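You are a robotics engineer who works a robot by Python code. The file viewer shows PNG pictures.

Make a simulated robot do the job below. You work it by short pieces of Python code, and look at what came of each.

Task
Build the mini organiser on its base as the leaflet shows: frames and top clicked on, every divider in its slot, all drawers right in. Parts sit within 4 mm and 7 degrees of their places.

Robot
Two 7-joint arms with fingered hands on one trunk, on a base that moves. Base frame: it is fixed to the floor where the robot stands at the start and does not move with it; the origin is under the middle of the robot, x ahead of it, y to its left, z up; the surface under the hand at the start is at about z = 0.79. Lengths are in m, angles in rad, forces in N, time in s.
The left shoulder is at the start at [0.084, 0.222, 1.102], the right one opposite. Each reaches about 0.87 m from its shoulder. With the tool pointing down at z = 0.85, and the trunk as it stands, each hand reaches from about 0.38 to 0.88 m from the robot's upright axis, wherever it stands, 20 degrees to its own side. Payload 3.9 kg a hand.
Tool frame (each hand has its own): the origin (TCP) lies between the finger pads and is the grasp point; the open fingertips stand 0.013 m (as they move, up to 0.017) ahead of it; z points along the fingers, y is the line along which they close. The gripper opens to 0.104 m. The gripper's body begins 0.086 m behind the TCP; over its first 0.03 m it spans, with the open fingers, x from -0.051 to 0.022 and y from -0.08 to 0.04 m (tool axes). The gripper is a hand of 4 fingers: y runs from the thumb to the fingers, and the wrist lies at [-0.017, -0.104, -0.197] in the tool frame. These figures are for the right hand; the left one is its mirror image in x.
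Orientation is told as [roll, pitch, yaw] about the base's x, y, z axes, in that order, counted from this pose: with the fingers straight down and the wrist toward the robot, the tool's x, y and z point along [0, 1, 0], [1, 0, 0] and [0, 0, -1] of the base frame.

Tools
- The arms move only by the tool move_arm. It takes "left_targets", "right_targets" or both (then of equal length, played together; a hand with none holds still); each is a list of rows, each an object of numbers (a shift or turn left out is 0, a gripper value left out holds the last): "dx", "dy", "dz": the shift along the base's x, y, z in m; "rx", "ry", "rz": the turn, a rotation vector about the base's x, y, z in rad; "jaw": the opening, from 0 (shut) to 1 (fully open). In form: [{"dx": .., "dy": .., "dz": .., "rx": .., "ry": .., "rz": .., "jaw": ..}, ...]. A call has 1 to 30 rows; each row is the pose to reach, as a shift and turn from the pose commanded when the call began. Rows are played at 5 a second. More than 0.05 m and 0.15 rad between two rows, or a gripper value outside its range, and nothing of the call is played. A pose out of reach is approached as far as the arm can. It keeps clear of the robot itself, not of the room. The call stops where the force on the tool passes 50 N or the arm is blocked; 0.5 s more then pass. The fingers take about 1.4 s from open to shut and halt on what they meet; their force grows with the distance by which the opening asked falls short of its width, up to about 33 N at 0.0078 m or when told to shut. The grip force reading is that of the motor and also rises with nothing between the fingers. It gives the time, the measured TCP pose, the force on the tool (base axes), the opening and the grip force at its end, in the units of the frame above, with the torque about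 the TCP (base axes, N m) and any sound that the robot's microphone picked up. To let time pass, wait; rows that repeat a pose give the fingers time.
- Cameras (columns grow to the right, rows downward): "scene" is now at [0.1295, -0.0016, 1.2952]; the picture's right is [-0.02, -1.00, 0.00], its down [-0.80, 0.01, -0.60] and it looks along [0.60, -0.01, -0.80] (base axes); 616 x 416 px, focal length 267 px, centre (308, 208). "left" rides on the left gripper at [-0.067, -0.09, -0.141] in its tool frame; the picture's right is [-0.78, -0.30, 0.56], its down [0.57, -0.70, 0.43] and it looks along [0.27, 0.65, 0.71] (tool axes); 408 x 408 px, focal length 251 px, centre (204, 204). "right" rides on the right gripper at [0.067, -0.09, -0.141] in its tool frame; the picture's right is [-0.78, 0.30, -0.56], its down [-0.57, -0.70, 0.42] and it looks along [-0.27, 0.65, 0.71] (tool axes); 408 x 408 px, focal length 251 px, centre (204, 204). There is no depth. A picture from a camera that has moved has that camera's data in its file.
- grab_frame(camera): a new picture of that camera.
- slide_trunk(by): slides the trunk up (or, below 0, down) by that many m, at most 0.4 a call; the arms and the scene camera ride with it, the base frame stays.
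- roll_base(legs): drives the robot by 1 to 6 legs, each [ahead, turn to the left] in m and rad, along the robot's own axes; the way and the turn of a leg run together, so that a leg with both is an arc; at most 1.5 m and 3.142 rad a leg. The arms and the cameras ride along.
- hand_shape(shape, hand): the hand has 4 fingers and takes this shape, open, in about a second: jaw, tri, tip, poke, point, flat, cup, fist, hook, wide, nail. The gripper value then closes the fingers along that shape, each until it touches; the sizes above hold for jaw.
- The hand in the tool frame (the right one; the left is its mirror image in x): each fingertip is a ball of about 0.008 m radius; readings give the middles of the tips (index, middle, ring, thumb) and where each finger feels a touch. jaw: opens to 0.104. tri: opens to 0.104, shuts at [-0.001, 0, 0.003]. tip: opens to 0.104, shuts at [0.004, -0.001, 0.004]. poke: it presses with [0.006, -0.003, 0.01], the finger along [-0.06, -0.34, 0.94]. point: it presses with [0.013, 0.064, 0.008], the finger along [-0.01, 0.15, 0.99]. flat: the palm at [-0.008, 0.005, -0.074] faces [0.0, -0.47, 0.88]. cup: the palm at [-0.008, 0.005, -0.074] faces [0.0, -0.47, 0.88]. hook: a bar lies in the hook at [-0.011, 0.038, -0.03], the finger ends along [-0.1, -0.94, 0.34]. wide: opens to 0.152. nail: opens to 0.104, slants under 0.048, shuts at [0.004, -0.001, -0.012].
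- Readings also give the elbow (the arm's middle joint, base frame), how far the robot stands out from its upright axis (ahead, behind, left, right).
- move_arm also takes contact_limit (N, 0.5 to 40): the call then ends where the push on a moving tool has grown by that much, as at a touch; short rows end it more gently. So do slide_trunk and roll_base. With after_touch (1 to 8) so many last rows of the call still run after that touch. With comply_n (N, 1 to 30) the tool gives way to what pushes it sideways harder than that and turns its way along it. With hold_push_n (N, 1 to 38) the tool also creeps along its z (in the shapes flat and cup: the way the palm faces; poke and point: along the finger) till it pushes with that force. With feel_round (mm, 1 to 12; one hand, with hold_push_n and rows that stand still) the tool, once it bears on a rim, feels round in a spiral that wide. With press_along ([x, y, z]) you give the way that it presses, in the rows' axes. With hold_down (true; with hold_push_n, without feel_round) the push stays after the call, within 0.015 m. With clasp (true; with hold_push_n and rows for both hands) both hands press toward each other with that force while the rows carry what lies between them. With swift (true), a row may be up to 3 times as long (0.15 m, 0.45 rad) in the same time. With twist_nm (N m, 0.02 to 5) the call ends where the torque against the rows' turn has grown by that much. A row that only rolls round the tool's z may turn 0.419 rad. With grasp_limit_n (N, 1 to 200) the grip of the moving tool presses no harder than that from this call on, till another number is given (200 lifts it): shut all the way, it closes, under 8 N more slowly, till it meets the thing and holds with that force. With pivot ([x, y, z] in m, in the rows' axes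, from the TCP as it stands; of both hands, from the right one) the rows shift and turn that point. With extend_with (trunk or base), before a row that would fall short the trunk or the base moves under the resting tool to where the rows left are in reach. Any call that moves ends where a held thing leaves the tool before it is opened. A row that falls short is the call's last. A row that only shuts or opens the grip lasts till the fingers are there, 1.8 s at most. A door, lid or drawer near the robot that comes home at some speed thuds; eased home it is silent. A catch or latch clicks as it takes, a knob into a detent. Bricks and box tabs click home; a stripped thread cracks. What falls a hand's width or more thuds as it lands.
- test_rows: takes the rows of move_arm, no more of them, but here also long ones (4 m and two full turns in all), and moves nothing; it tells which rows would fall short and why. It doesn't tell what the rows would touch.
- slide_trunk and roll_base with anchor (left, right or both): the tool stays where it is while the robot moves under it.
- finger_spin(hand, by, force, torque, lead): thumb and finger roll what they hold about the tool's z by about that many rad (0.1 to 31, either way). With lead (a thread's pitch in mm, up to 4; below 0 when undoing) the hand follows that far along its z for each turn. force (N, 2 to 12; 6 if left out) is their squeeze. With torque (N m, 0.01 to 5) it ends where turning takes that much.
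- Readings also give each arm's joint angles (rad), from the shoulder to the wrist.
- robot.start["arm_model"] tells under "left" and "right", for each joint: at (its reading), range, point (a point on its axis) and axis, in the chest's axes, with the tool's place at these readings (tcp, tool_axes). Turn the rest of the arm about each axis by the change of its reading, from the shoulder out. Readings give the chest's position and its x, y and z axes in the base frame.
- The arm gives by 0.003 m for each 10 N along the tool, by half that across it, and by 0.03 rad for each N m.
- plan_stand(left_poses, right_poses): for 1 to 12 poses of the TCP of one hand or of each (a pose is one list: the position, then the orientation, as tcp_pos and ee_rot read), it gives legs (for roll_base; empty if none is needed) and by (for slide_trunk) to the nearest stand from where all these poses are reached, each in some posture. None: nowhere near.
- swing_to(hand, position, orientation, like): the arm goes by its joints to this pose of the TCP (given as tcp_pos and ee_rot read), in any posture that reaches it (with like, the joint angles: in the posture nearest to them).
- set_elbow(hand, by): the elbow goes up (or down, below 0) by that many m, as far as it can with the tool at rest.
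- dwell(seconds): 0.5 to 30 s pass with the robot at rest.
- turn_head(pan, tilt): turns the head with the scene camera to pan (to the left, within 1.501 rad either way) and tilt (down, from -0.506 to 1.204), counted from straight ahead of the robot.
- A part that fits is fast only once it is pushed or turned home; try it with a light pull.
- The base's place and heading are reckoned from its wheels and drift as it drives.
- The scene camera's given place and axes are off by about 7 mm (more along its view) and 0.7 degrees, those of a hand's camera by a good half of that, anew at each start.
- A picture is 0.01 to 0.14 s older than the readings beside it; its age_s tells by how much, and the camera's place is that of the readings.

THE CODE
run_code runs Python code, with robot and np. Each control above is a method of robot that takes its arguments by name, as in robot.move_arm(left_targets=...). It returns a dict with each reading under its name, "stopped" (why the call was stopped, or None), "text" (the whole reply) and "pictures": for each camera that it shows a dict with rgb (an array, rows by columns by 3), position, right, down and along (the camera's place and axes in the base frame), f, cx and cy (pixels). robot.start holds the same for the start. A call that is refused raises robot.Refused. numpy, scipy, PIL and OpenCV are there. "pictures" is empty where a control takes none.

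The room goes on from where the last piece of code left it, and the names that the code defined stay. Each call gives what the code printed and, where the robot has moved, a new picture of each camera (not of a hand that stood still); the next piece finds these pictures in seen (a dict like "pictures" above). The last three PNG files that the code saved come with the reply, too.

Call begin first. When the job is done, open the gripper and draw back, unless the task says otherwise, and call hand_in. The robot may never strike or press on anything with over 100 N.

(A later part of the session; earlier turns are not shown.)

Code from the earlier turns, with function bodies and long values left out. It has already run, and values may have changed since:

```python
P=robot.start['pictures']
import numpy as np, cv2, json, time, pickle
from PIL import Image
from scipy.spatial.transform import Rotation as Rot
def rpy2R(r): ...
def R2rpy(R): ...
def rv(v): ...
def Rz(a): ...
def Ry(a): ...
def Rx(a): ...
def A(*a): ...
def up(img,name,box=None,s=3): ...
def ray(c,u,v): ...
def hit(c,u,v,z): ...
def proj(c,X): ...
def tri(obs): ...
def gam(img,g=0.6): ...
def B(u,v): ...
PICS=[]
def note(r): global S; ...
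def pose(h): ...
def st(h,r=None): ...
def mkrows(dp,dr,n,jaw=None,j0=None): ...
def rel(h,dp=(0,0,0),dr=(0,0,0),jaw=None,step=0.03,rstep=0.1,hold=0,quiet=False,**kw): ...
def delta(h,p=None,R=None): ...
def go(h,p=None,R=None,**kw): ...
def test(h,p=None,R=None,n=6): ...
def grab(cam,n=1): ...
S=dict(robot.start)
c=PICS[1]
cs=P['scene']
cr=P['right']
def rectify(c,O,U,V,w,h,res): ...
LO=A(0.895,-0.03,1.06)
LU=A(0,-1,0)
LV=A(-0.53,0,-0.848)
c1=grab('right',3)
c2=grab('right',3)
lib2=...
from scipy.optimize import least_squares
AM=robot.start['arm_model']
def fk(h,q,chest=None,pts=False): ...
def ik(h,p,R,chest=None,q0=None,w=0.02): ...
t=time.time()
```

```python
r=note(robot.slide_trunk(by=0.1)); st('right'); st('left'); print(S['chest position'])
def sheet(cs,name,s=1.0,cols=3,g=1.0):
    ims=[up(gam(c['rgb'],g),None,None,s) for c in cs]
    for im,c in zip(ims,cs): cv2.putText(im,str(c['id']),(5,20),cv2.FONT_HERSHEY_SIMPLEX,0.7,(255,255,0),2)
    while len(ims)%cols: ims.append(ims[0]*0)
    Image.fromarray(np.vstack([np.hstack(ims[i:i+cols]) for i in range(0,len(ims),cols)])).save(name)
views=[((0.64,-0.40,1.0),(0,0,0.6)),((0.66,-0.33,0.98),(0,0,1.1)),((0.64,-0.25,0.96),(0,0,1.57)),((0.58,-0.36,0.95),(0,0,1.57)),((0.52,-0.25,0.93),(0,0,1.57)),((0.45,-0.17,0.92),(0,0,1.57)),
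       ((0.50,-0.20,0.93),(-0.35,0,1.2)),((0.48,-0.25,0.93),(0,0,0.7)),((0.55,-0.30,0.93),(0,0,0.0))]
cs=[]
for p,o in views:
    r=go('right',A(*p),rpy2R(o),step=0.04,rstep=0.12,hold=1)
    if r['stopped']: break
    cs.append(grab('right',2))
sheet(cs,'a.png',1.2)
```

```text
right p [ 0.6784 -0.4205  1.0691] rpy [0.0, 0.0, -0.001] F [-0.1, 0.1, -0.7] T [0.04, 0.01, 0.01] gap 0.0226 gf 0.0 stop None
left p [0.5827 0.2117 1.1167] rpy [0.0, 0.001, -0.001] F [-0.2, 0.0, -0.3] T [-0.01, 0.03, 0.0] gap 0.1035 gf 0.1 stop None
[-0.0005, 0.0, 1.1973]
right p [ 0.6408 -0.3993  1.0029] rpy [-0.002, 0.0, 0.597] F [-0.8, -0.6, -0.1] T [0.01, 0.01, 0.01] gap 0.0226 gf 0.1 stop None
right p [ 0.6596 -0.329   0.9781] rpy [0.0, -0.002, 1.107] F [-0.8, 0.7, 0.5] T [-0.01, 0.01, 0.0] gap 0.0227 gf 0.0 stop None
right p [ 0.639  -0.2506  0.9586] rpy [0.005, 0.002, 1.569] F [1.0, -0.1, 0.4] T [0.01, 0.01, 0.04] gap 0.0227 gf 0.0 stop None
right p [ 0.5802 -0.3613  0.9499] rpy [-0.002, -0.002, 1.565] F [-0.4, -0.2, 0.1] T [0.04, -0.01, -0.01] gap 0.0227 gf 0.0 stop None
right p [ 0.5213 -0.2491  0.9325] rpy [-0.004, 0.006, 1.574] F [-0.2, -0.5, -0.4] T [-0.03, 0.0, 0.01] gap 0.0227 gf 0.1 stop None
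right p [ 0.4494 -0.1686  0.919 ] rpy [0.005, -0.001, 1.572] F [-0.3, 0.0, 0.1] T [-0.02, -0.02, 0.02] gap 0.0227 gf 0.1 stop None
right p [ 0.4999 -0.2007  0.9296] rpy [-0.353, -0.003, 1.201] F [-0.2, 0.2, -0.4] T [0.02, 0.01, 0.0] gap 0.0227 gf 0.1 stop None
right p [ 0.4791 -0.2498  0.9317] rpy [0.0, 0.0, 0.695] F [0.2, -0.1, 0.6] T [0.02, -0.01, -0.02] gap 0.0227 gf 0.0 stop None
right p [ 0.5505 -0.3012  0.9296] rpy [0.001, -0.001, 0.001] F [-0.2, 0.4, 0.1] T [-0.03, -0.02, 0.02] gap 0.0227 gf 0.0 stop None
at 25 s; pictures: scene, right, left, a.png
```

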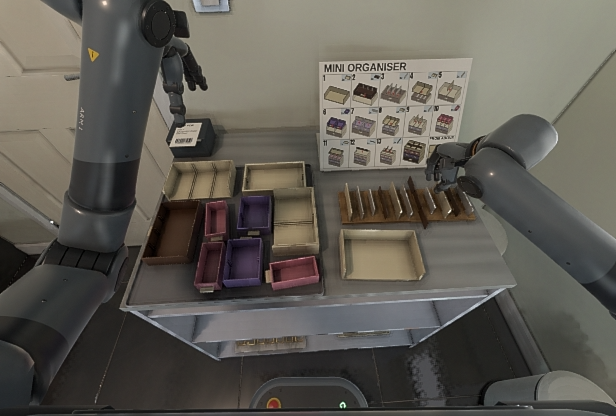

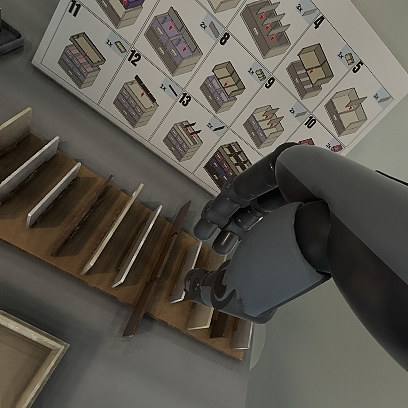

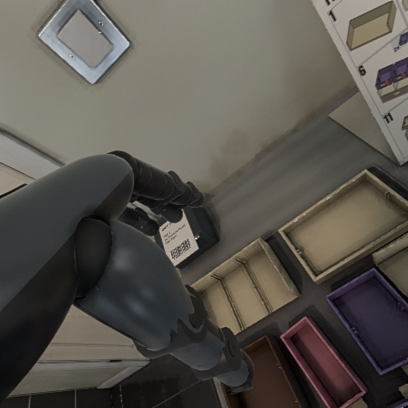

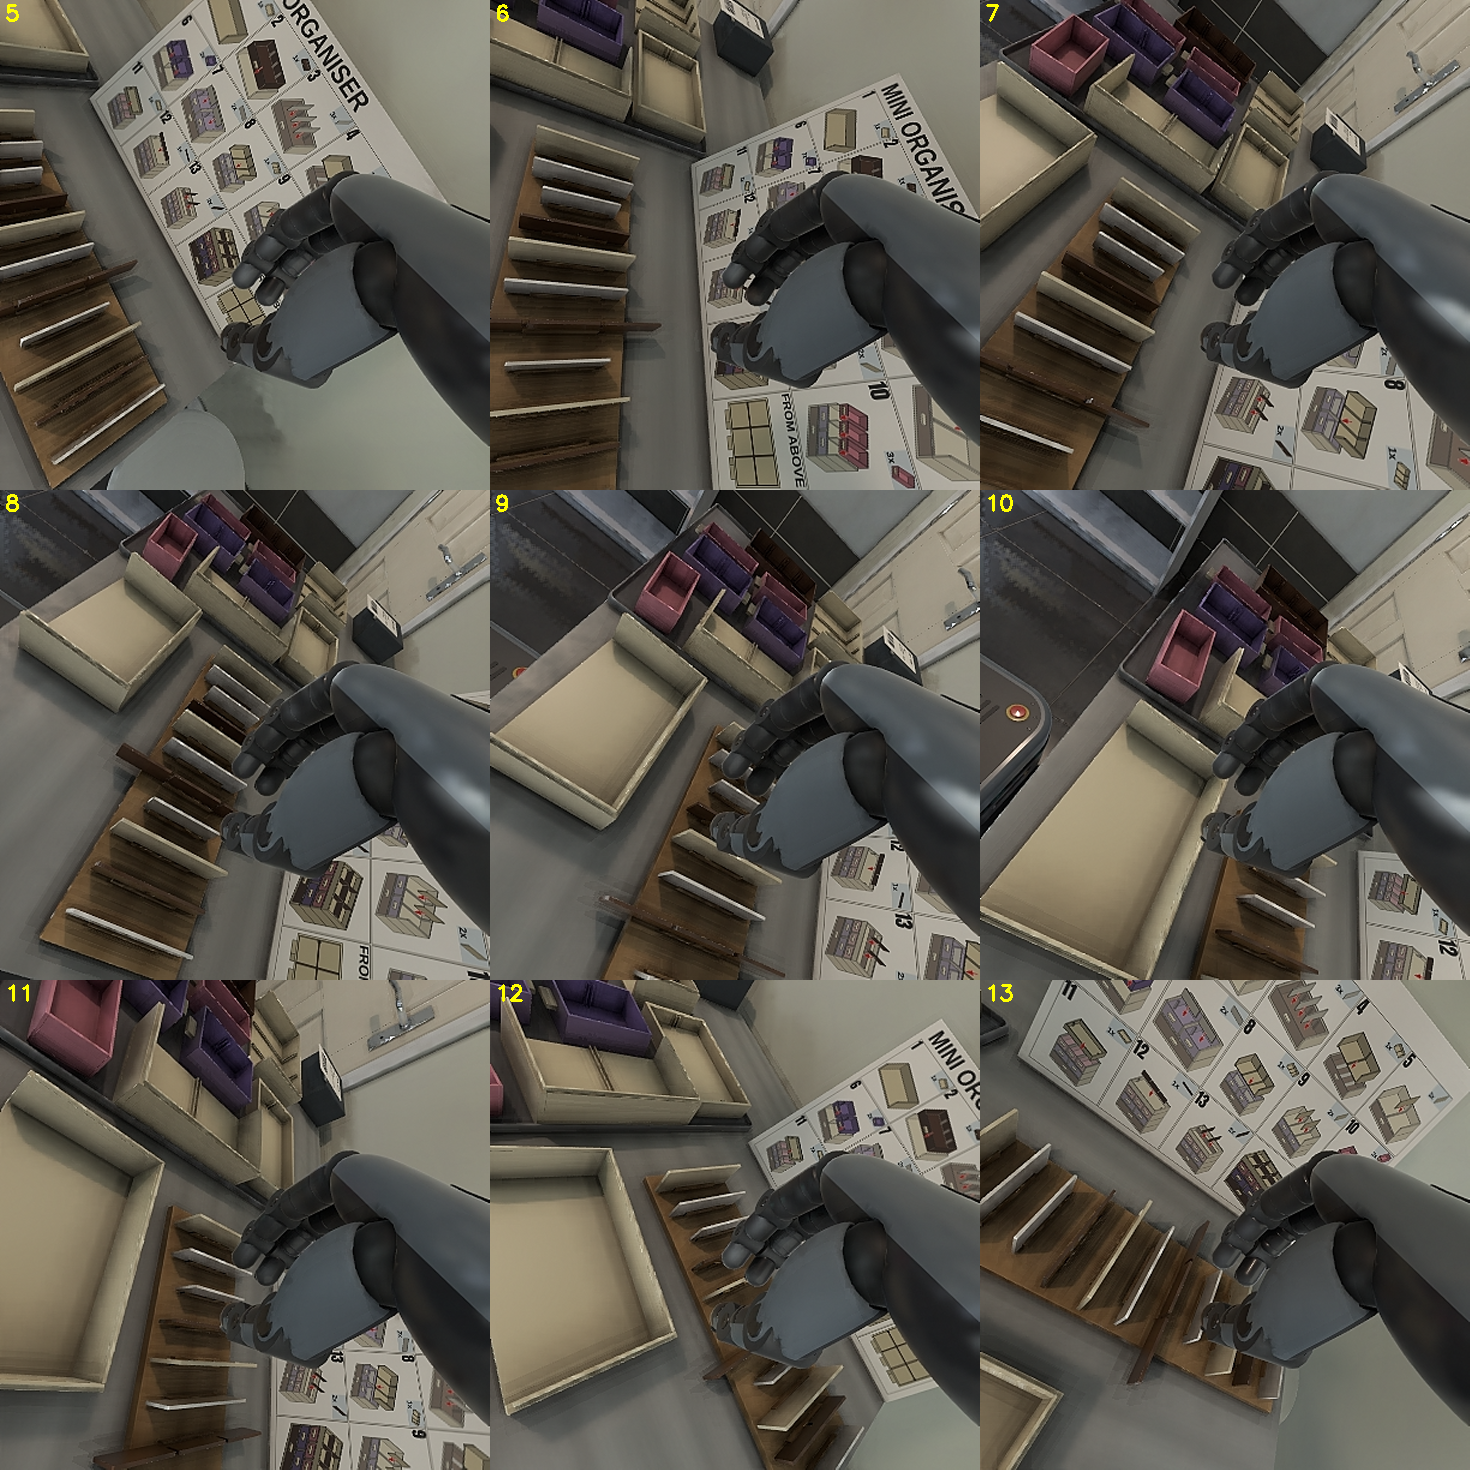

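```python
go('right',A(0.52,-0.42,1.02),rpy2R([0,0.3,0.3]),step=0.04,rstep=0.12,hold=1); cs=[grab('right',2)]
go('right',A(0.50,-0.50,1.05),rpy2R([0,-0.3,0.6]),step=0.04,rstep=0.12,hold=1); cs.append(grab('right',2))
views=[((0.60,0.10,1.0),(0,0,-0.6)),((0.60,-0.05,0.98),(0,0,0)),((0.62,-0.15,0.98),(0,-0.3,-0.3)),((0.58,-0.12,0.96),(0,0.3,-0.5)),((0.62,-0.1,0.98),(0,0,-1.3)),((0.50,-0.12,0.95),(0,0,-1.0)),
       ((0.50,0.15,0.95),(0,0,-1.57)),((0.52,0.20,0.95),(0,0.3,0)),((0.55,0.38,0.96),(0,0.3,0)),((0.66,0.35,0.98),(0,0.3,-0.3))]
for p,o in views:
    r=go('left',A(*p),rpy2R(o),step=0.04,rstep=0.12,hold=1,jaw=0.2)
    if r['stopped']: break
    cs.append(grab('left',2))
sheet(cs,'a.png',1.0,4)
```

```text
right p [ 0.5203 -0.4192  1.0196] rpy [-0.002, 0.3, 0.303] F [0.7, 0.2, -0.7] T [0.02, 0.0, 0.0] gap 0.0227 gf 0.1 stop None
right p [ 0.4997 -0.4987  1.0495] rpy [0.002, -0.3, 0.6] F [0.5, 0.9, 0.5] T [-0.03, 0.01, 0.01] gap 0.0227 gf 0.1 stop None
left p [0.5977 0.0999 0.9987] rpy [-0.001, 0.002, -0.598] F [0.4, 1.0, -0.2] T [-0.04, -0.02, -0.01] gap 0.0239 gf 14.5 stop None
left p [ 0.6018 -0.0505  0.9817] rpy [0.004, -0.006, 0.003] F [0.1, 0.4, -0.2] T [-0.03, -0.03, -0.02] gap 0.0196 gf 0.1 stop None
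left p [ 0.6196 -0.1504  0.9779] rpy [-0.002, -0.295, -0.303] F [0.2, 0.6, 0.7] T [0.0, 0.02, -0.01] gap 0.0196 gf 0.0 stop None
left p [ 0.5806 -0.12    0.9611] rpy [0.0, 0.3, -0.5] F [-0.2, -0.7, 0.4] T [0.03, -0.01, 0.0] gap 0.0197 gf 0.0 stop None
left p [ 0.6187 -0.1012  0.9801] rpy [0.002, -0.003, -1.298] F [0.3, -0.9, 0.6] T [0.02, 0.02, -0.03] gap 0.0197 gf 0.0 stop None
left p [ 0.501  -0.1171  0.95  ] rpy [-0.005, -0.001, -1.001] F [-0.2, 1.1, 0.5] T [-0.02, 0.04, 0.02] gap 0.0197 gf 0.0 stop None
left p [0.5003 0.1496 0.9513] rpy [0.006, 0.002, -1.572] F [-1.9, 0.2, 0.3] T [0.01, -0.01, 0.01] gap 0.0197 gf 0.1 stop None
left p [0.5197 0.1991 0.9484] rpy [-0.001, 0.3, 0.002] F [1.0, -0.6, 0.6] T [-0.01, -0.02, 0.0] gap 0.0197 gf 0.0 stop None
left p [0.5497 0.3806 0.9583] rpy [-0.005, 0.301, -0.001] F [-0.2, 0.3, -0.1] T [-0.02, 0.01, 0.01] gap 0.0197 gf 0.1 stop None
left p [0.6591 0.349  0.9812] rpy [-0.003, 0.298, -0.305] F [-0.1, 0.1, 0.2] T [0.03, -0.01, 0.02] gap 0.0197 gf 0.0 stop None
at 46 s; pictures: scene, right, left, a.png
```

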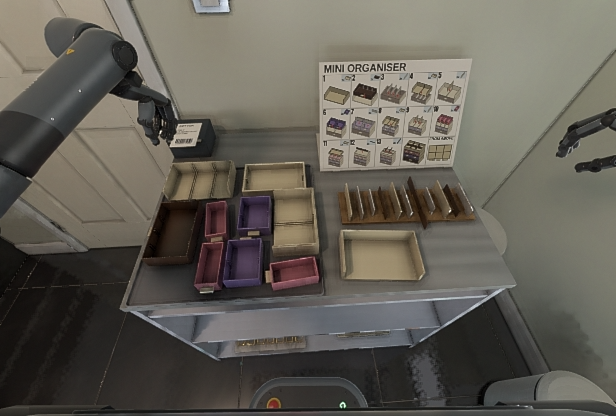

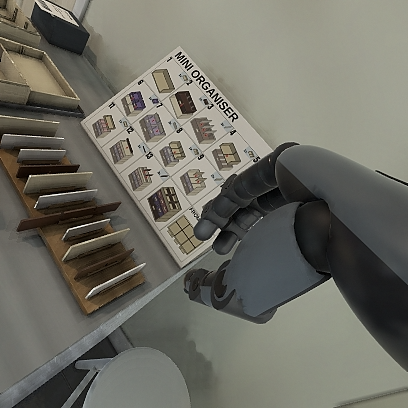

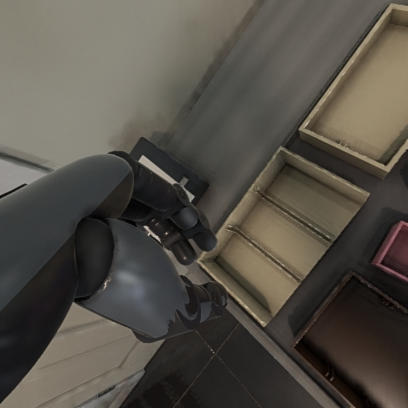

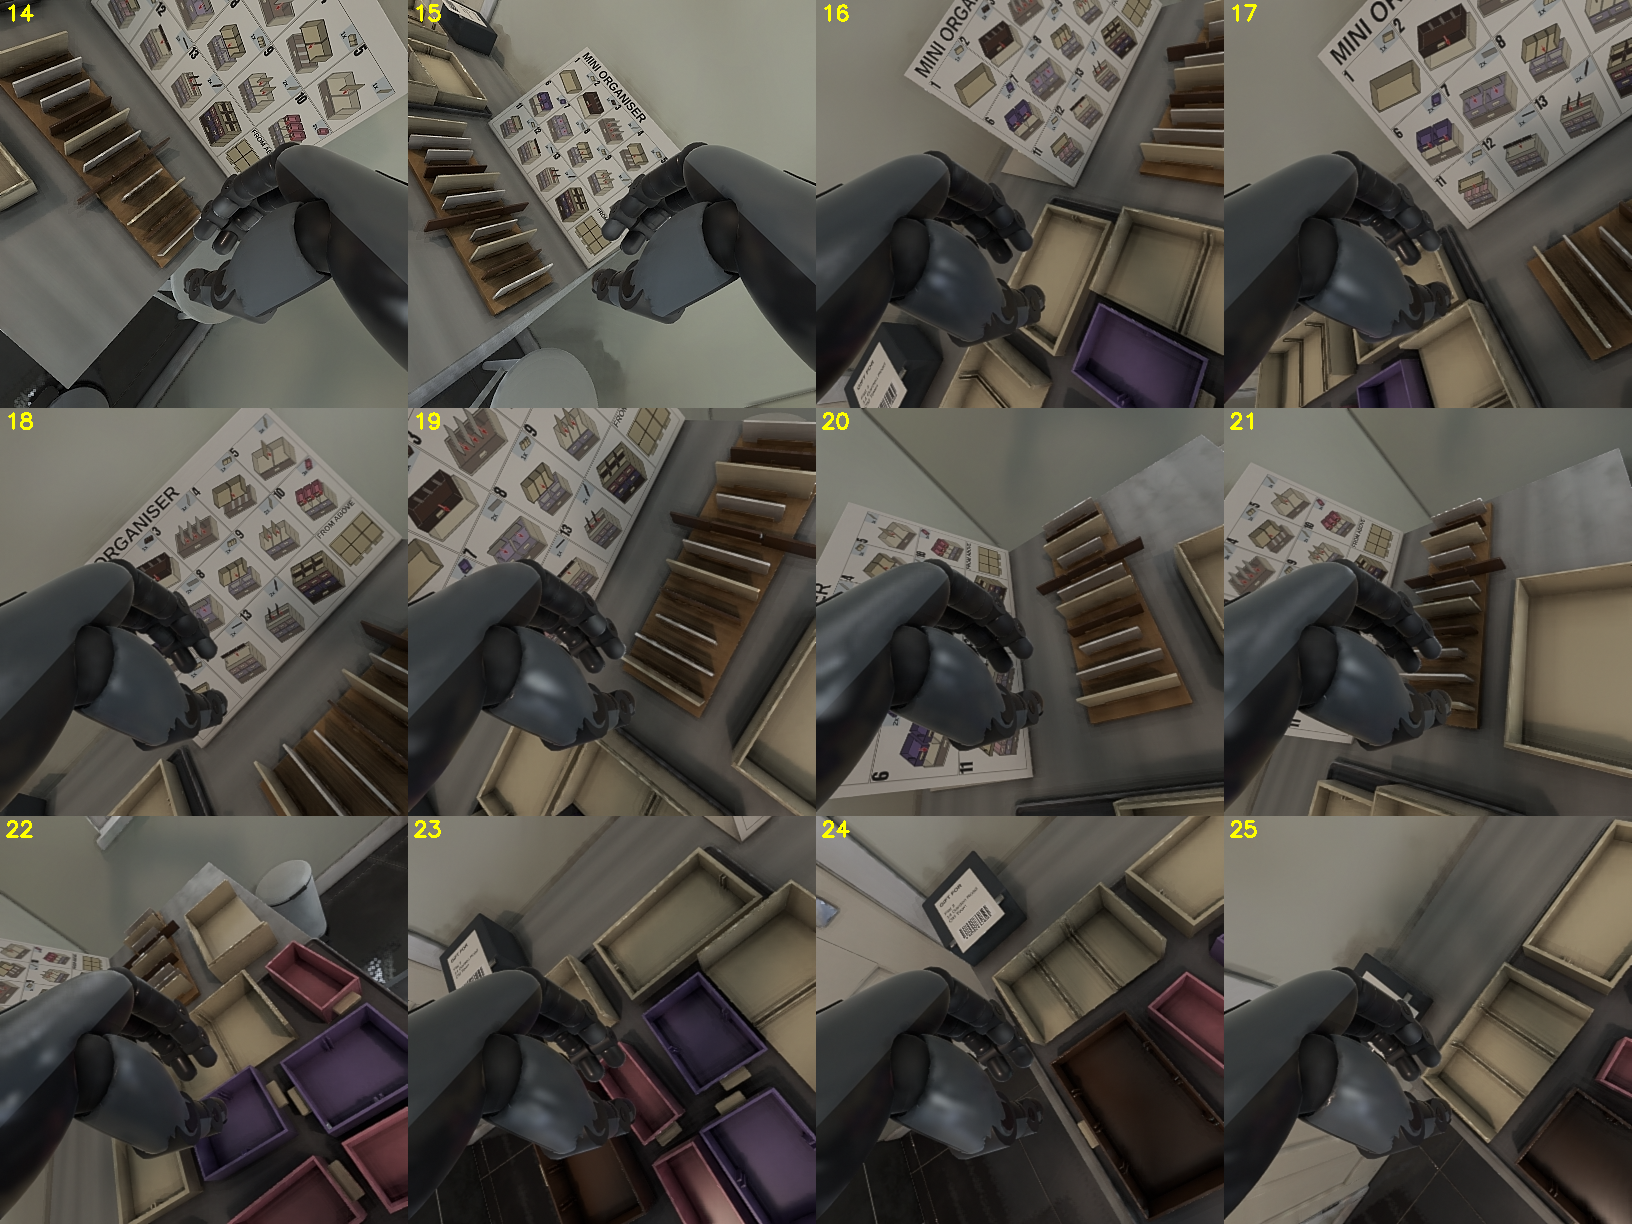

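```python
lib3=r'''
CAL={k:np.zeros(7) for k in('left','right','scene')}
def cal(c,par=None):
    if c.get('calibrated'): c=c['raw']
    par=CAL[c['cam']] if par is None else par
    M=np.array([c['right'],c['down'],c['along']],float).T
    u,s,vt=np.linalg.svd(M); M=u@vt
    M2=M@rv(par[:3])
    d=dict(c); d['raw']=c; d['calibrated']=True
    d['position']=np.asarray(c['position'])+M@par[3:6]
    d['right'],d['down'],d['along']=M2.T
    d['f']=c['f']*(1+par[6])
    return d
def rays(c,uv):
    uv=np.asarray(uv,float)
    d=np.asarray(c['along'])+((uv[...,0:1]-c['cx'])/c['f'])*np.asarray(c['right'])+((uv[...,1:2]-c['cy'])/c['f'])*np.asarray(c['down'])
    return d/np.linalg.norm(d,axis=-1,keepdims=True)
def rectify(c,O,U,V,w,h,res,img=None,interp=cv2.INTER_CUBIC):
    us=(np.arange(int(w/res))+0.5)*res; vs=(np.arange(int(h/res))+0.5)*res
    X=np.asarray(O)[None,None]+us[None,:,None]*np.asarray(U)[None,None]+vs[:,None,None]*np.asarray(V)[None,None]
    uv=proj(c,X).astype(np.float32)-0.5
    uv[((X-c['position'])@np.asarray(c['along']))<0.01]=-100
    return cv2.remap(c['rgb'] if img is None else img,uv[...,0],uv[...,1],interp)
'''
open('lib3.py','w').write(lib3); exec(lib3)
poly=np.array([(178,280),(188,225),(212,188),(278,135),(330,140),(408,172),(408,408),(365,350),(325,298),(265,332),(212,322)])
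mR=np.full((408,408),255,np.uint8); cv2.fillPoly(mR,[poly],0); mR=cv2.erode(mR,np.ones((9,9)))
poly2=poly.copy(); poly2[:,0]=408-poly2[:,0]-3; poly2[:,1]+=8; poly2[5]=(0,175); poly2[6]=(0,408)
mL=np.full((408,408),255,np.uint8); cv2.fillPoly(mL,[poly2],0); mL=cv2.erode(mL,np.ones((17,17)))
HM={'left':mL,'right':mR,'scene':np.full((416,616),255,np.uint8)}
sc=grab('scene',4)
ids=[3,4]+list(range(5,22))+[sc['id']]
def plane(pp):
    R=Rz(pp[0])@Ry(pp[1]); U=R@A(0,-1,0); V=R@A(0,0,-1); N=R@A(-1,0,0)
    return A(0.88,-0.03,1.05)+N*pp[2],U,V,N
pp=A(0.04,0.52,0.0)
RES=0.0007
def matches(pp,srch):
    O,U,V,N=plane(pp); G={};M={}
    for i in ids:
        c=cal(PICS[i]); g=cv2.cvtColor(c['rgb'],cv2.COLOR_RGB2GRAY)
        G[i]=cv2.GaussianBlur(rectify(c,O,U,V,0.44,0.31,RES,g).astype(np.float32),(0,0),1.5)
        m=rectify(c,O,U,V,0.44,0.31,RES,HM[c['cam']],cv2.INTER_NEAREST); m[:12]=0;m[-18:]=0;m[:,:20]=0;m[:,-20:]=0
        M[i]=cv2.erode(m,np.ones((45,45)))
    out={}
    T=20
    for i in ids:
        if PICS[i]['cam']=='scene': continue
        pts=cv2.goodFeaturesToTrack(G[i],25,0.05,25,mask=M[i],blockSize=15)
        if pts is None: continue
        for j in ids:
            if j==i: continue
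            L=[]
            for x,y in pts[:,0].astype(int):
                if M[j][y,x]==0: continue
                if min(x,y)<T+srch or x+T+srch>=G[j].shape[1] or y+T+srch>=G[j].shape[0]: continue
                res=cv2.matchTemplate(G[j][y-T-srch:y+T+srch+1,x-T-srch:x+T+srch+1],G[i][y-T:y+T+1,x-T:x+T+1],cv2.TM_CCOEFF_NORMED)
                _,mx,_,(a,b)=cv2.minMaxLoc(res)
                if mx<0.75 or a in(0,2*srch) or b in (0,2*srch): continue
                da=0.5*(res[b,a-1]-res[b,a+1])/(res[b,a-1]-2*mx+res[b,a+1]); db=0.5*(res[b-1,a]-res[b+1,a])/(res[b-1,a]-2*mx+res[b+1,a])
                X1=O+U*(x+.5)*RES+V*(y+.5)*RES; X2=O+U*(x+.5+a+da-srch)*RES+V*(y+.5+b+db-srch)*RES
                L.append(np.r_[proj(cal(PICS[i]),X1),proj(cal(PICS[j]),X2)])
            if L: out[i,j]=np.array(L)
    return out
def resid(x,mt,usef=False,per=False):
    par={'right':x[0:7],'left':x[7:14],'scene':x[14:21]}; O,U,V,N=plane(x[21:24])
    C={i:cal(PICS[i],par[PICS[i]['cam']]) for i in ids}; R=[]; D={}
    for (i,j),L in mt.items():
        d=rays(C[i],L[:,:2]); p=C[i]['position']; X=p+d*(((O-p)@N)/(d@N))[:,None]
        e=(proj(C[j],X)-L[:,2:]); R.append(e.ravel()); D.setdefault(j,[]).append(e)
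    if per: return {j:np.vstack(v) for j,v in D.items()}
    pr=np.r_[x[0:3]/0.01,x[3:6]/0.005,x[6]/(0.01 if usef else 1e-5),x[7:10]/0.01,x[10:13]/0.005,x[13]/(0.01 if usef else 1e-5),x[14:17]/0.015,x[17:20]/0.008,x[20]/1e-5]
    return np.r_[np.concatenate(R),pr]
x=np.r_[np.zeros(21),pp]
for srch in (24,10,6):
    t=time.time(); mt=matches(x[21:24],srch)
    s=least_squares(resid,x,args=(mt,),loss='soft_l1',f_scale=0.5,x_scale=0.01,max_nfev=15); x=s.x
    CAL.update(right=x[0:7].copy(),left=x[7:14].copy(),scene=x[14:21].copy())
    print(sum(len(v) for v in mt.values()),np.median(np.abs(s.fun)),time.time()-t); print(x[:21].reshape(3,7),x[21:])
for j,e in sorted(resid(x,mt,per=True).items()): print(j,len(e),np.median(e,0).round(2),np.median(np.abs(e)).round(2))
```

```text
2644 0.5156692934494345 6.486506223678589
[[ 0.0006  0.0042 -0.0046 -0.0016 -0.0016 -0.0003 -0.    ]
 [ 0.0003  0.0006 -0.0042 -0.0009 -0.0079  0.0049  0.    ]
 [-0.0027  0.0024  0.0021  0.0032  0.0034  0.0001 -0.    ]] [0.0377 0.5209 0.008 ]
2647 0.4950849690502537 11.014118909835815
[[-0.0002  0.0091 -0.0046 -0.0022 -0.0029 -0.0014  0.    ]
 [-0.0011  0.0017 -0.0058 -0.0023 -0.0094  0.0037 -0.    ]
 [ 0.0026  0.0029  0.01    0.0007  0.0044  0.     -0.    ]] [0.0322 0.5161 0.0086]
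2649 0.48462119688183236 8.657875299453735
[[-0.0003  0.0088 -0.0048 -0.0023 -0.0028 -0.0011  0.    ]
 [-0.0017  0.0013 -0.0054 -0.002  -0.0094  0.0039  0.    ]
 [ 0.0012  0.0024  0.0087  0.0014  0.0038 -0.0001 -0.    ]] [0.0333 0.516  0.0085]
3 105 [-0.22 -0.51] 0.67
4 184 [0.14 0.5 ] 0.69
5 223 [-0.73 -0.11] 0.49
6 65 [ 0.1  -0.34] 0.41
7 39 [1.41 0.61] 0.78
8 9 [ 0.53 -0.62] 0.77
9 19 [ 0.64 -0.31] 0.51
10 2 [ 0.3  -0.53] 0.44
11 50 [-2.18 -1.28] 1.52
12 49 [0.52 0.43] 0.49
13 193 [ 0.48 -0.62] 0.63
14 187 [-0.73  0.71] 0.81
15 268 [0.36 0.14] 0.28
16 245 [0.24 0.23] 0.45
17 190 [0.61 0.93] 0.77
18 227 [-0.5  -0.54] 0.55
19 142 [-0.61 -1.46] 0.95
20 18 [0.43 0.66] 0.61
21 55 [-0.03 -0.02] 0.36
26 379 [0.   0.03] 0.18
at 46 s; pictures: none, as the robot has not moved
```

```python
def und(c,uv,k):
    n=(uv-[c['cx'],c['cy']])/c['f']; r2=(n**2).sum(-1,keepdims=True)
    return n*(1+k*r2)*c['f']+[c['cx'],c['cy']]
def resid2(x,mt,useimg,usek,per=False):
    par={'right':x[0:7],'left':x[7:14],'scene':x[14:21]}; O,U,V,N=plane(x[21:24]); K=dict(right=x[24],left=x[25],scene=x[26])
    C={i:cal(PICS[i],par[PICS[i]['cam']]+(np.r_[x[27+6*n:33+6*n],0] if useimg else 0)) for n,i in enumerate(ids)}; R=[]; D={}
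    for (i,j),L in mt.items():
        d=rays(C[i],und(C[i],L[:,:2],K[C[i]['cam']])); p=C[i]['position']; X=p+d*(((O-p)@N)/(d@N))[:,None]
        e=(proj(C[j],X)-und(C[j],L[:,2:],K[C[j]['cam']])); R.append(e.ravel()); D.setdefault(j,[]).append(e)
    if per: return {j:np.vstack(v) for j,v in D.items()}
    sf=0.02 if usek else 1e-5
    pr=np.r_[x[0:3]/0.01,x[3:6]/0.005,x[6]/sf,x[7:10]/0.01,x[10:13]/0.005,x[13]/sf,x[14:17]/0.015,x[17:20]/0.008,x[20]/sf,x[24:27]/(0.1 if usek else 1e-5)]
    if useimg: pr=np.r_[pr,(x[27:].reshape(-1,6)/[0.002,0.002,0.002,0.0007,0.0007,0.0007]).ravel()]
    return np.r_[np.concatenate(R),pr]
t=time.time()
s=least_squares(resid2,np.r_[x,0,0,0],args=(mt,False,True),loss='soft_l1',f_scale=0.5,x_scale=0.01,max_nfev=15)
print(np.median(np.abs(s.fun)),time.time()-t); print(s.x[:21].reshape(3,7),s.x[21:])
xk=s.x
for j,e in sorted(resid2(xk,mt,False,True,per=True).items()): print(j,len(e),np.median(e,0).round(2),np.median(np.abs(e)).round(2))
```

```text
0.4703987030235197 3.4922006130218506
[[ 0.0032  0.0078 -0.0048 -0.0017 -0.0018 -0.0062  0.0151]
 [ 0.0025  0.0004 -0.0057 -0.002  -0.0079 -0.0001  0.0114]
 [ 0.0045  0.0023  0.0085  0.0011  0.0064  0.0007 -0.0018]] [ 0.0327  0.5167  0.0083 -0.0009 -0.0021 -0.002 ]
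3 105 [-0.34 -0.27] 0.66
4 184 [0.14 0.62] 0.68
5 223 [-0.72 -0.16] 0.51
6 65 [ 0.09 -0.28] 0.42
7 39 [1.15 0.08] 0.78
8 9 [ 0.51 -0.54] 0.66
9 19 [ 1.41 -0.02] 0.72
10 2 [0.87 0.04] 0.45
11 50 [-1.61 -0.45] 0.83
12 49 [1.13 0.36] 0.49
13 193 [ 0.33 -0.6 ] 0.64
14 187 [-0.79  0.64] 0.76
15 268 [0.14 0.07] 0.28
16 245 [0.35 0.3 ] 0.49
17 190 [0.53 0.94] 0.75
18 227 [-0.39 -0.5 ] 0.49
19 142 [-0.54 -1.26] 0.82
20 18 [0.45 0.73] 0.64
21 55 [-0.19  0.01] 0.38
26 379 [-0.01  0.03] 0.2
at 46 s; pictures: none, as the robot has not moved
```

```python
t=time.time()
x0=np.r_[x,0,0,0,np.zeros(6*len(ids))]
s=least_squares(resid2,x0,args=(mt,True,False),loss='soft_l1',f_scale=0.5,x_scale=0.01,max_nfev=10)
print(np.median(np.abs(s.fun)),time.time()-t); print(s.x[:21].reshape(3,7),s.x[21:27])
xi=s.x
D=resid2(xi,mt,True,False,per=True)
for n,i in enumerate(ids):
    c=PICS[i]; h=c['cam']
    e=D[i]
    extra=''
    if h!='scene':
        p,R=c[h+'_pose']; M=np.array([c['right'],c['down'],c['along']]).T
        extra=str((R.T@(c['position']-p)*1000).round(1))+str((R.T@M)[:,2].round(4))
    print(i,len(e),np.median(np.abs(e)).round(2),(xi[27+6*n:33+6*n]*1000).round(1),extra)
```

```text
0.04746669440471862 25.62623691558838
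[[-0.0013  0.0054 -0.0053 -0.0014 -0.0022 -0.0005  0.    ]
 [ 0.0004  0.0006 -0.0096 -0.0005 -0.0083  0.007   0.    ]
 [ 0.0007  0.001   0.0068  0.0035  0.0041  0.0022  0.    ]] [ 0.0392  0.5218  0.0071  0.     -0.      0.    ]
3 105 0.07 [ 0.2 -1.7  0.4 -0.4 -0.7  1.8] [  66.8  -93.1 -140.8][-0.2655  0.6492  0.7128]
4 184 0.05 [ 0.1 -0.3  0.8  0.1  0.2  0.1] [  68.1  -89.8 -139.8][-0.2657  0.6483  0.7136]
5 223 0.04 [ 0.2 -0.7 -0.8 -0.3  0.1 -0.3] [  67.3  -90.3 -138.4][-0.2662  0.6481  0.7135]
6 65 0.06 [-0.2  0.4  1.4 -0.1 -0.4  1. ] [  68.1  -91.1 -139.8][-0.2661  0.6473  0.7143]
7 39 0.05 [-0.7  0.6 -0.3  0.3  0.2 -0.1] [  67.5  -91.4 -140.5][-0.2655  0.6488  0.7131]
8 9 0.07 [ 0.2 -0.8  0.1 -0.2 -0.1  0. ] [  66.5  -90.3 -140.9][-0.2654  0.6479  0.714 ]
9 19 0.06 [-0.1  0.5 -1.   0.2 -0.1 -0.2] [  68.2  -89.8 -138.2][-0.2653  0.6475  0.7143]
10 2 0.02 [ 0.2  0.5 -0.4  0.1 -0.1 -0. ] [  68.9  -91.2 -140.1][-0.2642  0.6484  0.714 ]
11 50 0.04 [ 2.4 -6.4  0.6 -0.6 -0.3  0.4] [  67.6  -91.4 -140.7][-0.2671  0.6487  0.7127]
12 49 0.05 [-1.   0.8  0.8  0.3  0.2  0.2] [  68.3  -90.8 -139.9][-0.2635  0.649   0.7137]
13 193 0.04 [ 0.9  0.8 -1.6  0.1 -0.  -1. ] [  67.4  -90.6 -138.7][-0.2628  0.6489  0.714 ]
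14 187 0.04 [-0.8 -0.3 -1.3 -0.4  0.8 -1.2] [  66.8  -89.8 -140.2][-0.264   0.6495  0.7131]
15 268 0.03 [-0.4  1.5  0.7  0.3  0.1  0.2] [  67.8  -90.6 -140.2][-0.2684  0.6474  0.7133]
16 245 0.05 [ 0.1  1.2  0.1  0.4 -0.   0.4] [ -67.   -90.8 -142.3][0.2645 0.648  0.7142]
17 190 0.06 [-0.9  0.5  0.1  1.5  0.1  0.4] [ -66.6  -90.7 -141.7][0.2639 0.6484 0.7141]
18 227 0.05 [ 0.4 -0.4  2.5 -0.5 -0.1 -0.5] [ -67.6  -90.4 -140.2][0.2637 0.6487 0.7138]
19 142 0.05 [ 5.9 -1.1 -1.3 -0.3 -0.2 -0.5] [ -66.5  -91.7 -139.1][0.2636 0.6493 0.7134]
20 18 0.03 [-1.9  0.5 -3.1  0.   0.4  0.1] [ -67.   -90.2 -141.9][0.2649 0.6489 0.7134]
21 55 0.03 [ 0.1 -0.7  0.4 -0.1 -0.1  0. ] [ -68.5  -89.6 -140.1][0.2624 0.6481 0.7148]
26 379 0.04 [0.  0.  0.1 0.  0.  0. ]
at 46 s; pictures: none, as the robot has not moved
```

```python
CAL.update(right=xi[0:7].copy(),left=xi[7:14].copy(),scene=xi[14:21].copy())
LP=xi[21:24].copy()
for n,i in enumerate(ids): PICS[i]['dpar']=np.r_[xi[27+6*n:33+6*n],0]
def C(i):
    c=PICS[i] if isinstance(i,(int,np.integer)) else i
    return cal(c,CAL[c['cam']]+c.get('dpar',0))
O,U,V,N=plane(LP); acc=0;ws=0
for i in ids:
    c=C(i); g=cv2.cvtColor(c['rgb'],cv2.COLOR_RGB2GRAY)
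    G=rectify(c,O,U,V,0.44,0.31,RES,g).astype(np.float32)
    m=cv2.erode(rectify(c,O,U,V,0.44,0.31,RES,HM[c['cam']],cv2.INTER_NEAREST),np.ones((9,9)))>0
    if m.sum()<5000: continue
    G=G/np.percentile(G[m],75)*150
    us=(np.arange(G.shape[1])+.5)*RES; vs=(np.arange(G.shape[0])+.5)*RES
    X=O+us[None,:,None]*U+vs[:,None,None]*V
    w=cv2.GaussianBlur(m.astype(np.float32),(0,0),3)**4*m/np.linalg.norm(X-c['position'],axis=-1)**4
    acc=acc+G*w; ws=ws+w
MOS=(acc/np.maximum(ws,1e-6)).astype(np.float32)
up(np.clip(MOS,0,255).astype(np.uint8),'a.png',None,2)
up(gam(PICS[24]['rgb'],0.6),'b.png',(140,50,408,408),4)
up(gam(PICS[23]['rgb'],0.7),'c.png',(170,20,408,408),4)
```

```text
at 46 s; pictures: a.png, b.png, c.png
```

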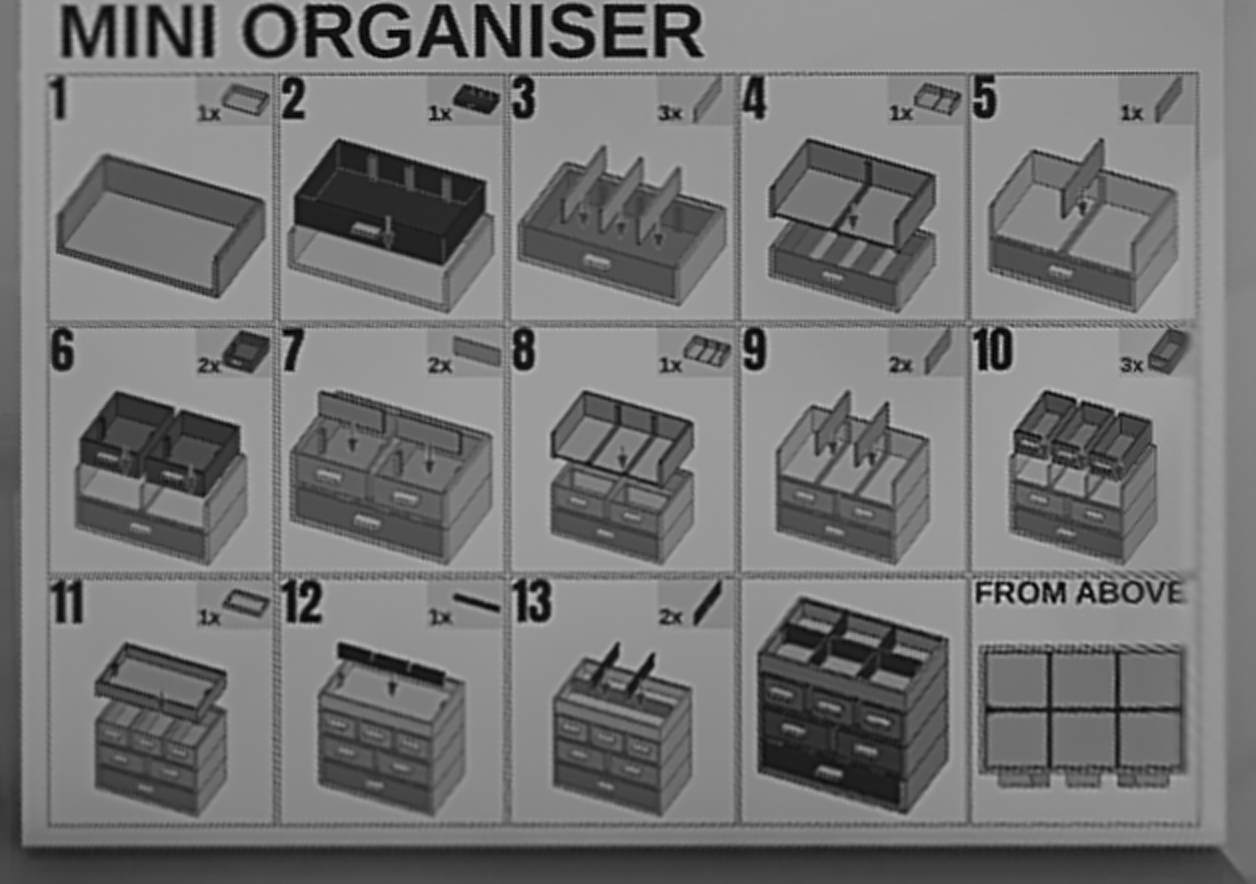

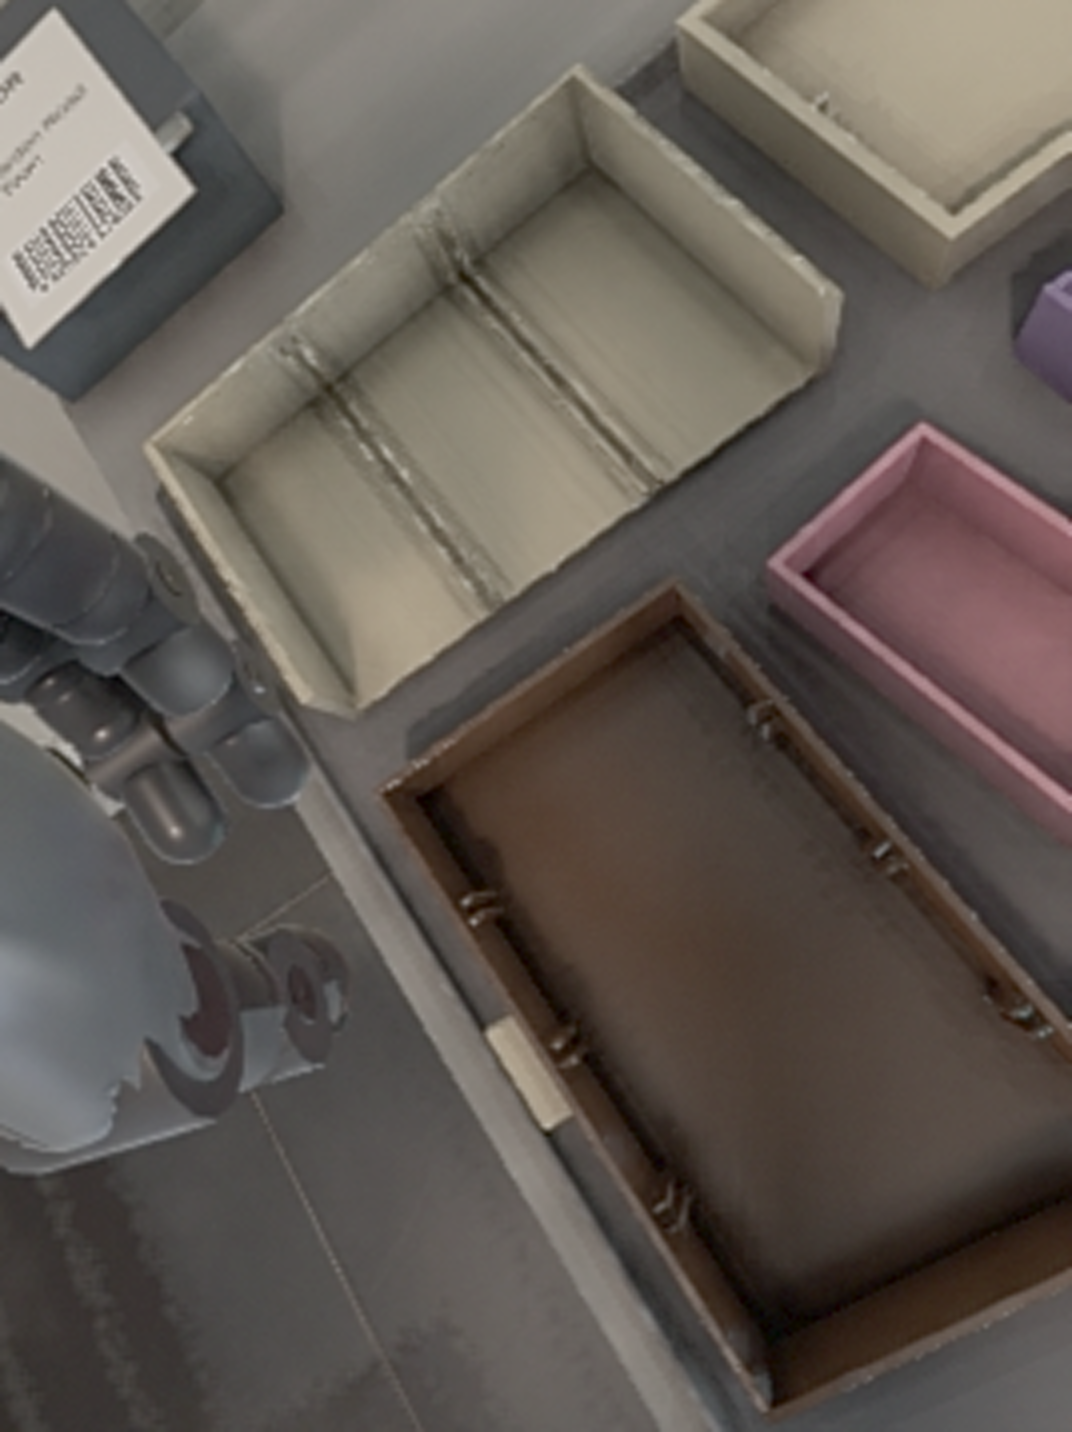

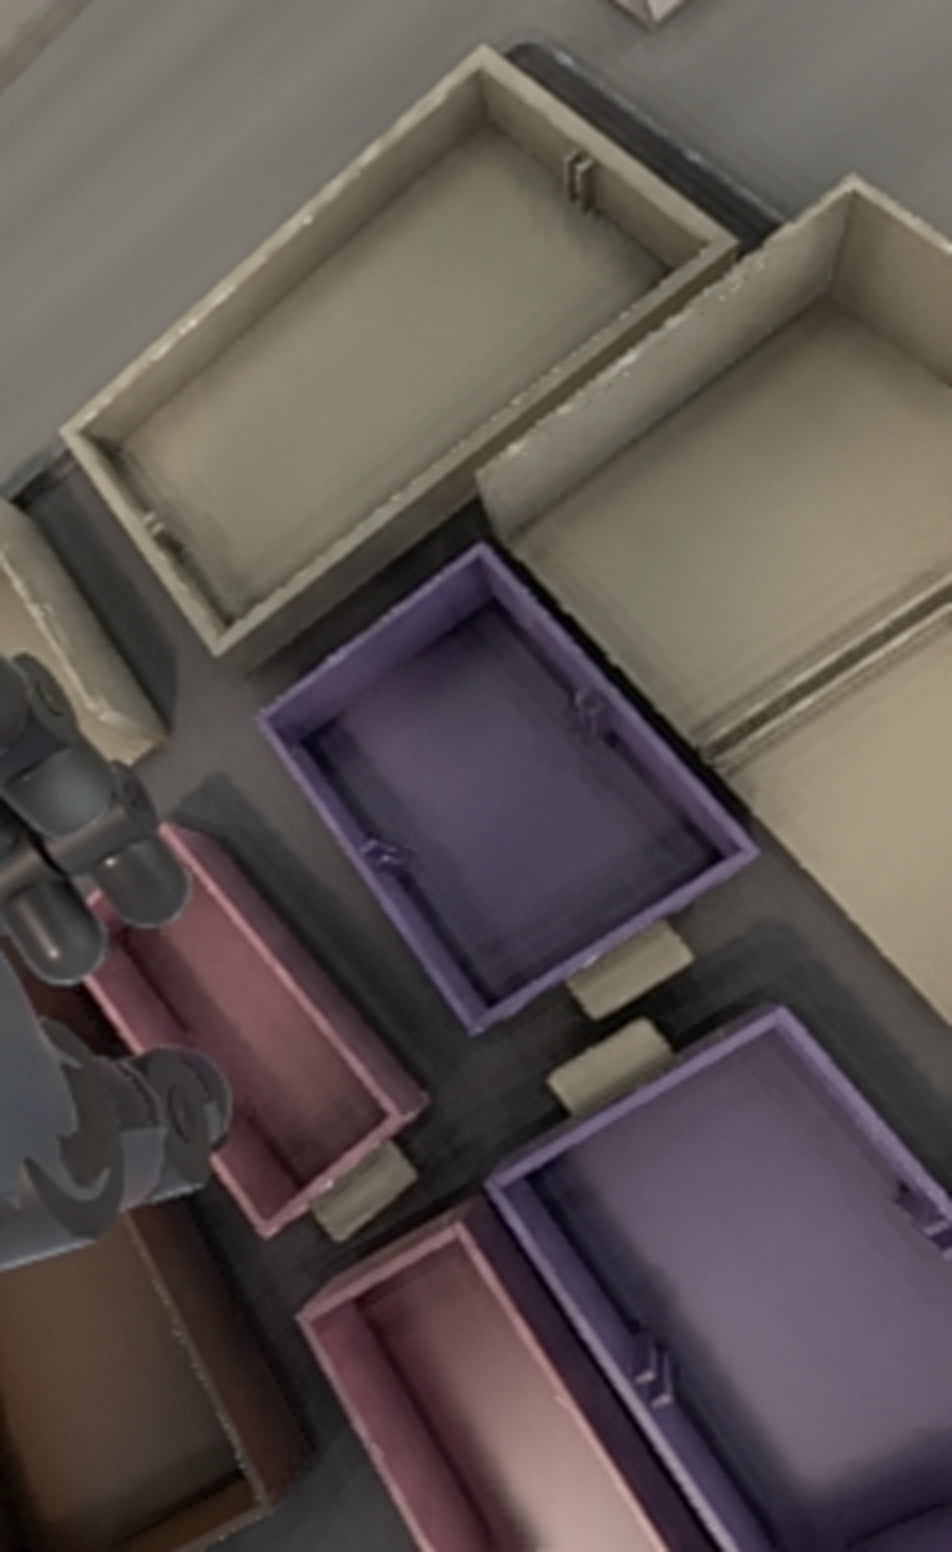

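```python
def zoom(c,box,s=4,g=0.8,grid=20):
    if isinstance(c,(int,np.integer)): c=PICS[c]
    x0,y0,x1,y1=box
    im=up(gam(c['rgb'],g),None,box,s)
    if grid:
        for u in range((x0//grid+1)*grid,x1,grid):
            cv2.line(im,(int((u-x0)*s),0),(int((u-x0)*s),8),(255,255,0),1); cv2.putText(im,str(u),(int((u-x0)*s)-12,20),cv2.FONT_HERSHEY_SIMPLEX,0.4,(255,255,0),1)
        for v in range((y0//grid+1)*grid,y1,grid):
            cv2.line(im,(0,int((v-y0)*s)),(8,int((v-y0)*s)),(255,255,0),1); cv2.putText(im,str(v),(10,int((v-y0)*s)+4),cv2.FONT_HERSHEY_SIMPLEX,0.4,(255,255,0),1)
    return im
def save(im,n='a.png'): Image.fromarray(im).save(n)
save(zoom(9,(0,80,220,300),5),'a.png'); save(zoom(8,(0,40,200,200),5),'b.png'); save(zoom(26,(325,165,490,295),7),'c.png')
```

```text
at 46 s; pictures: a.png, b.png, c.png
```

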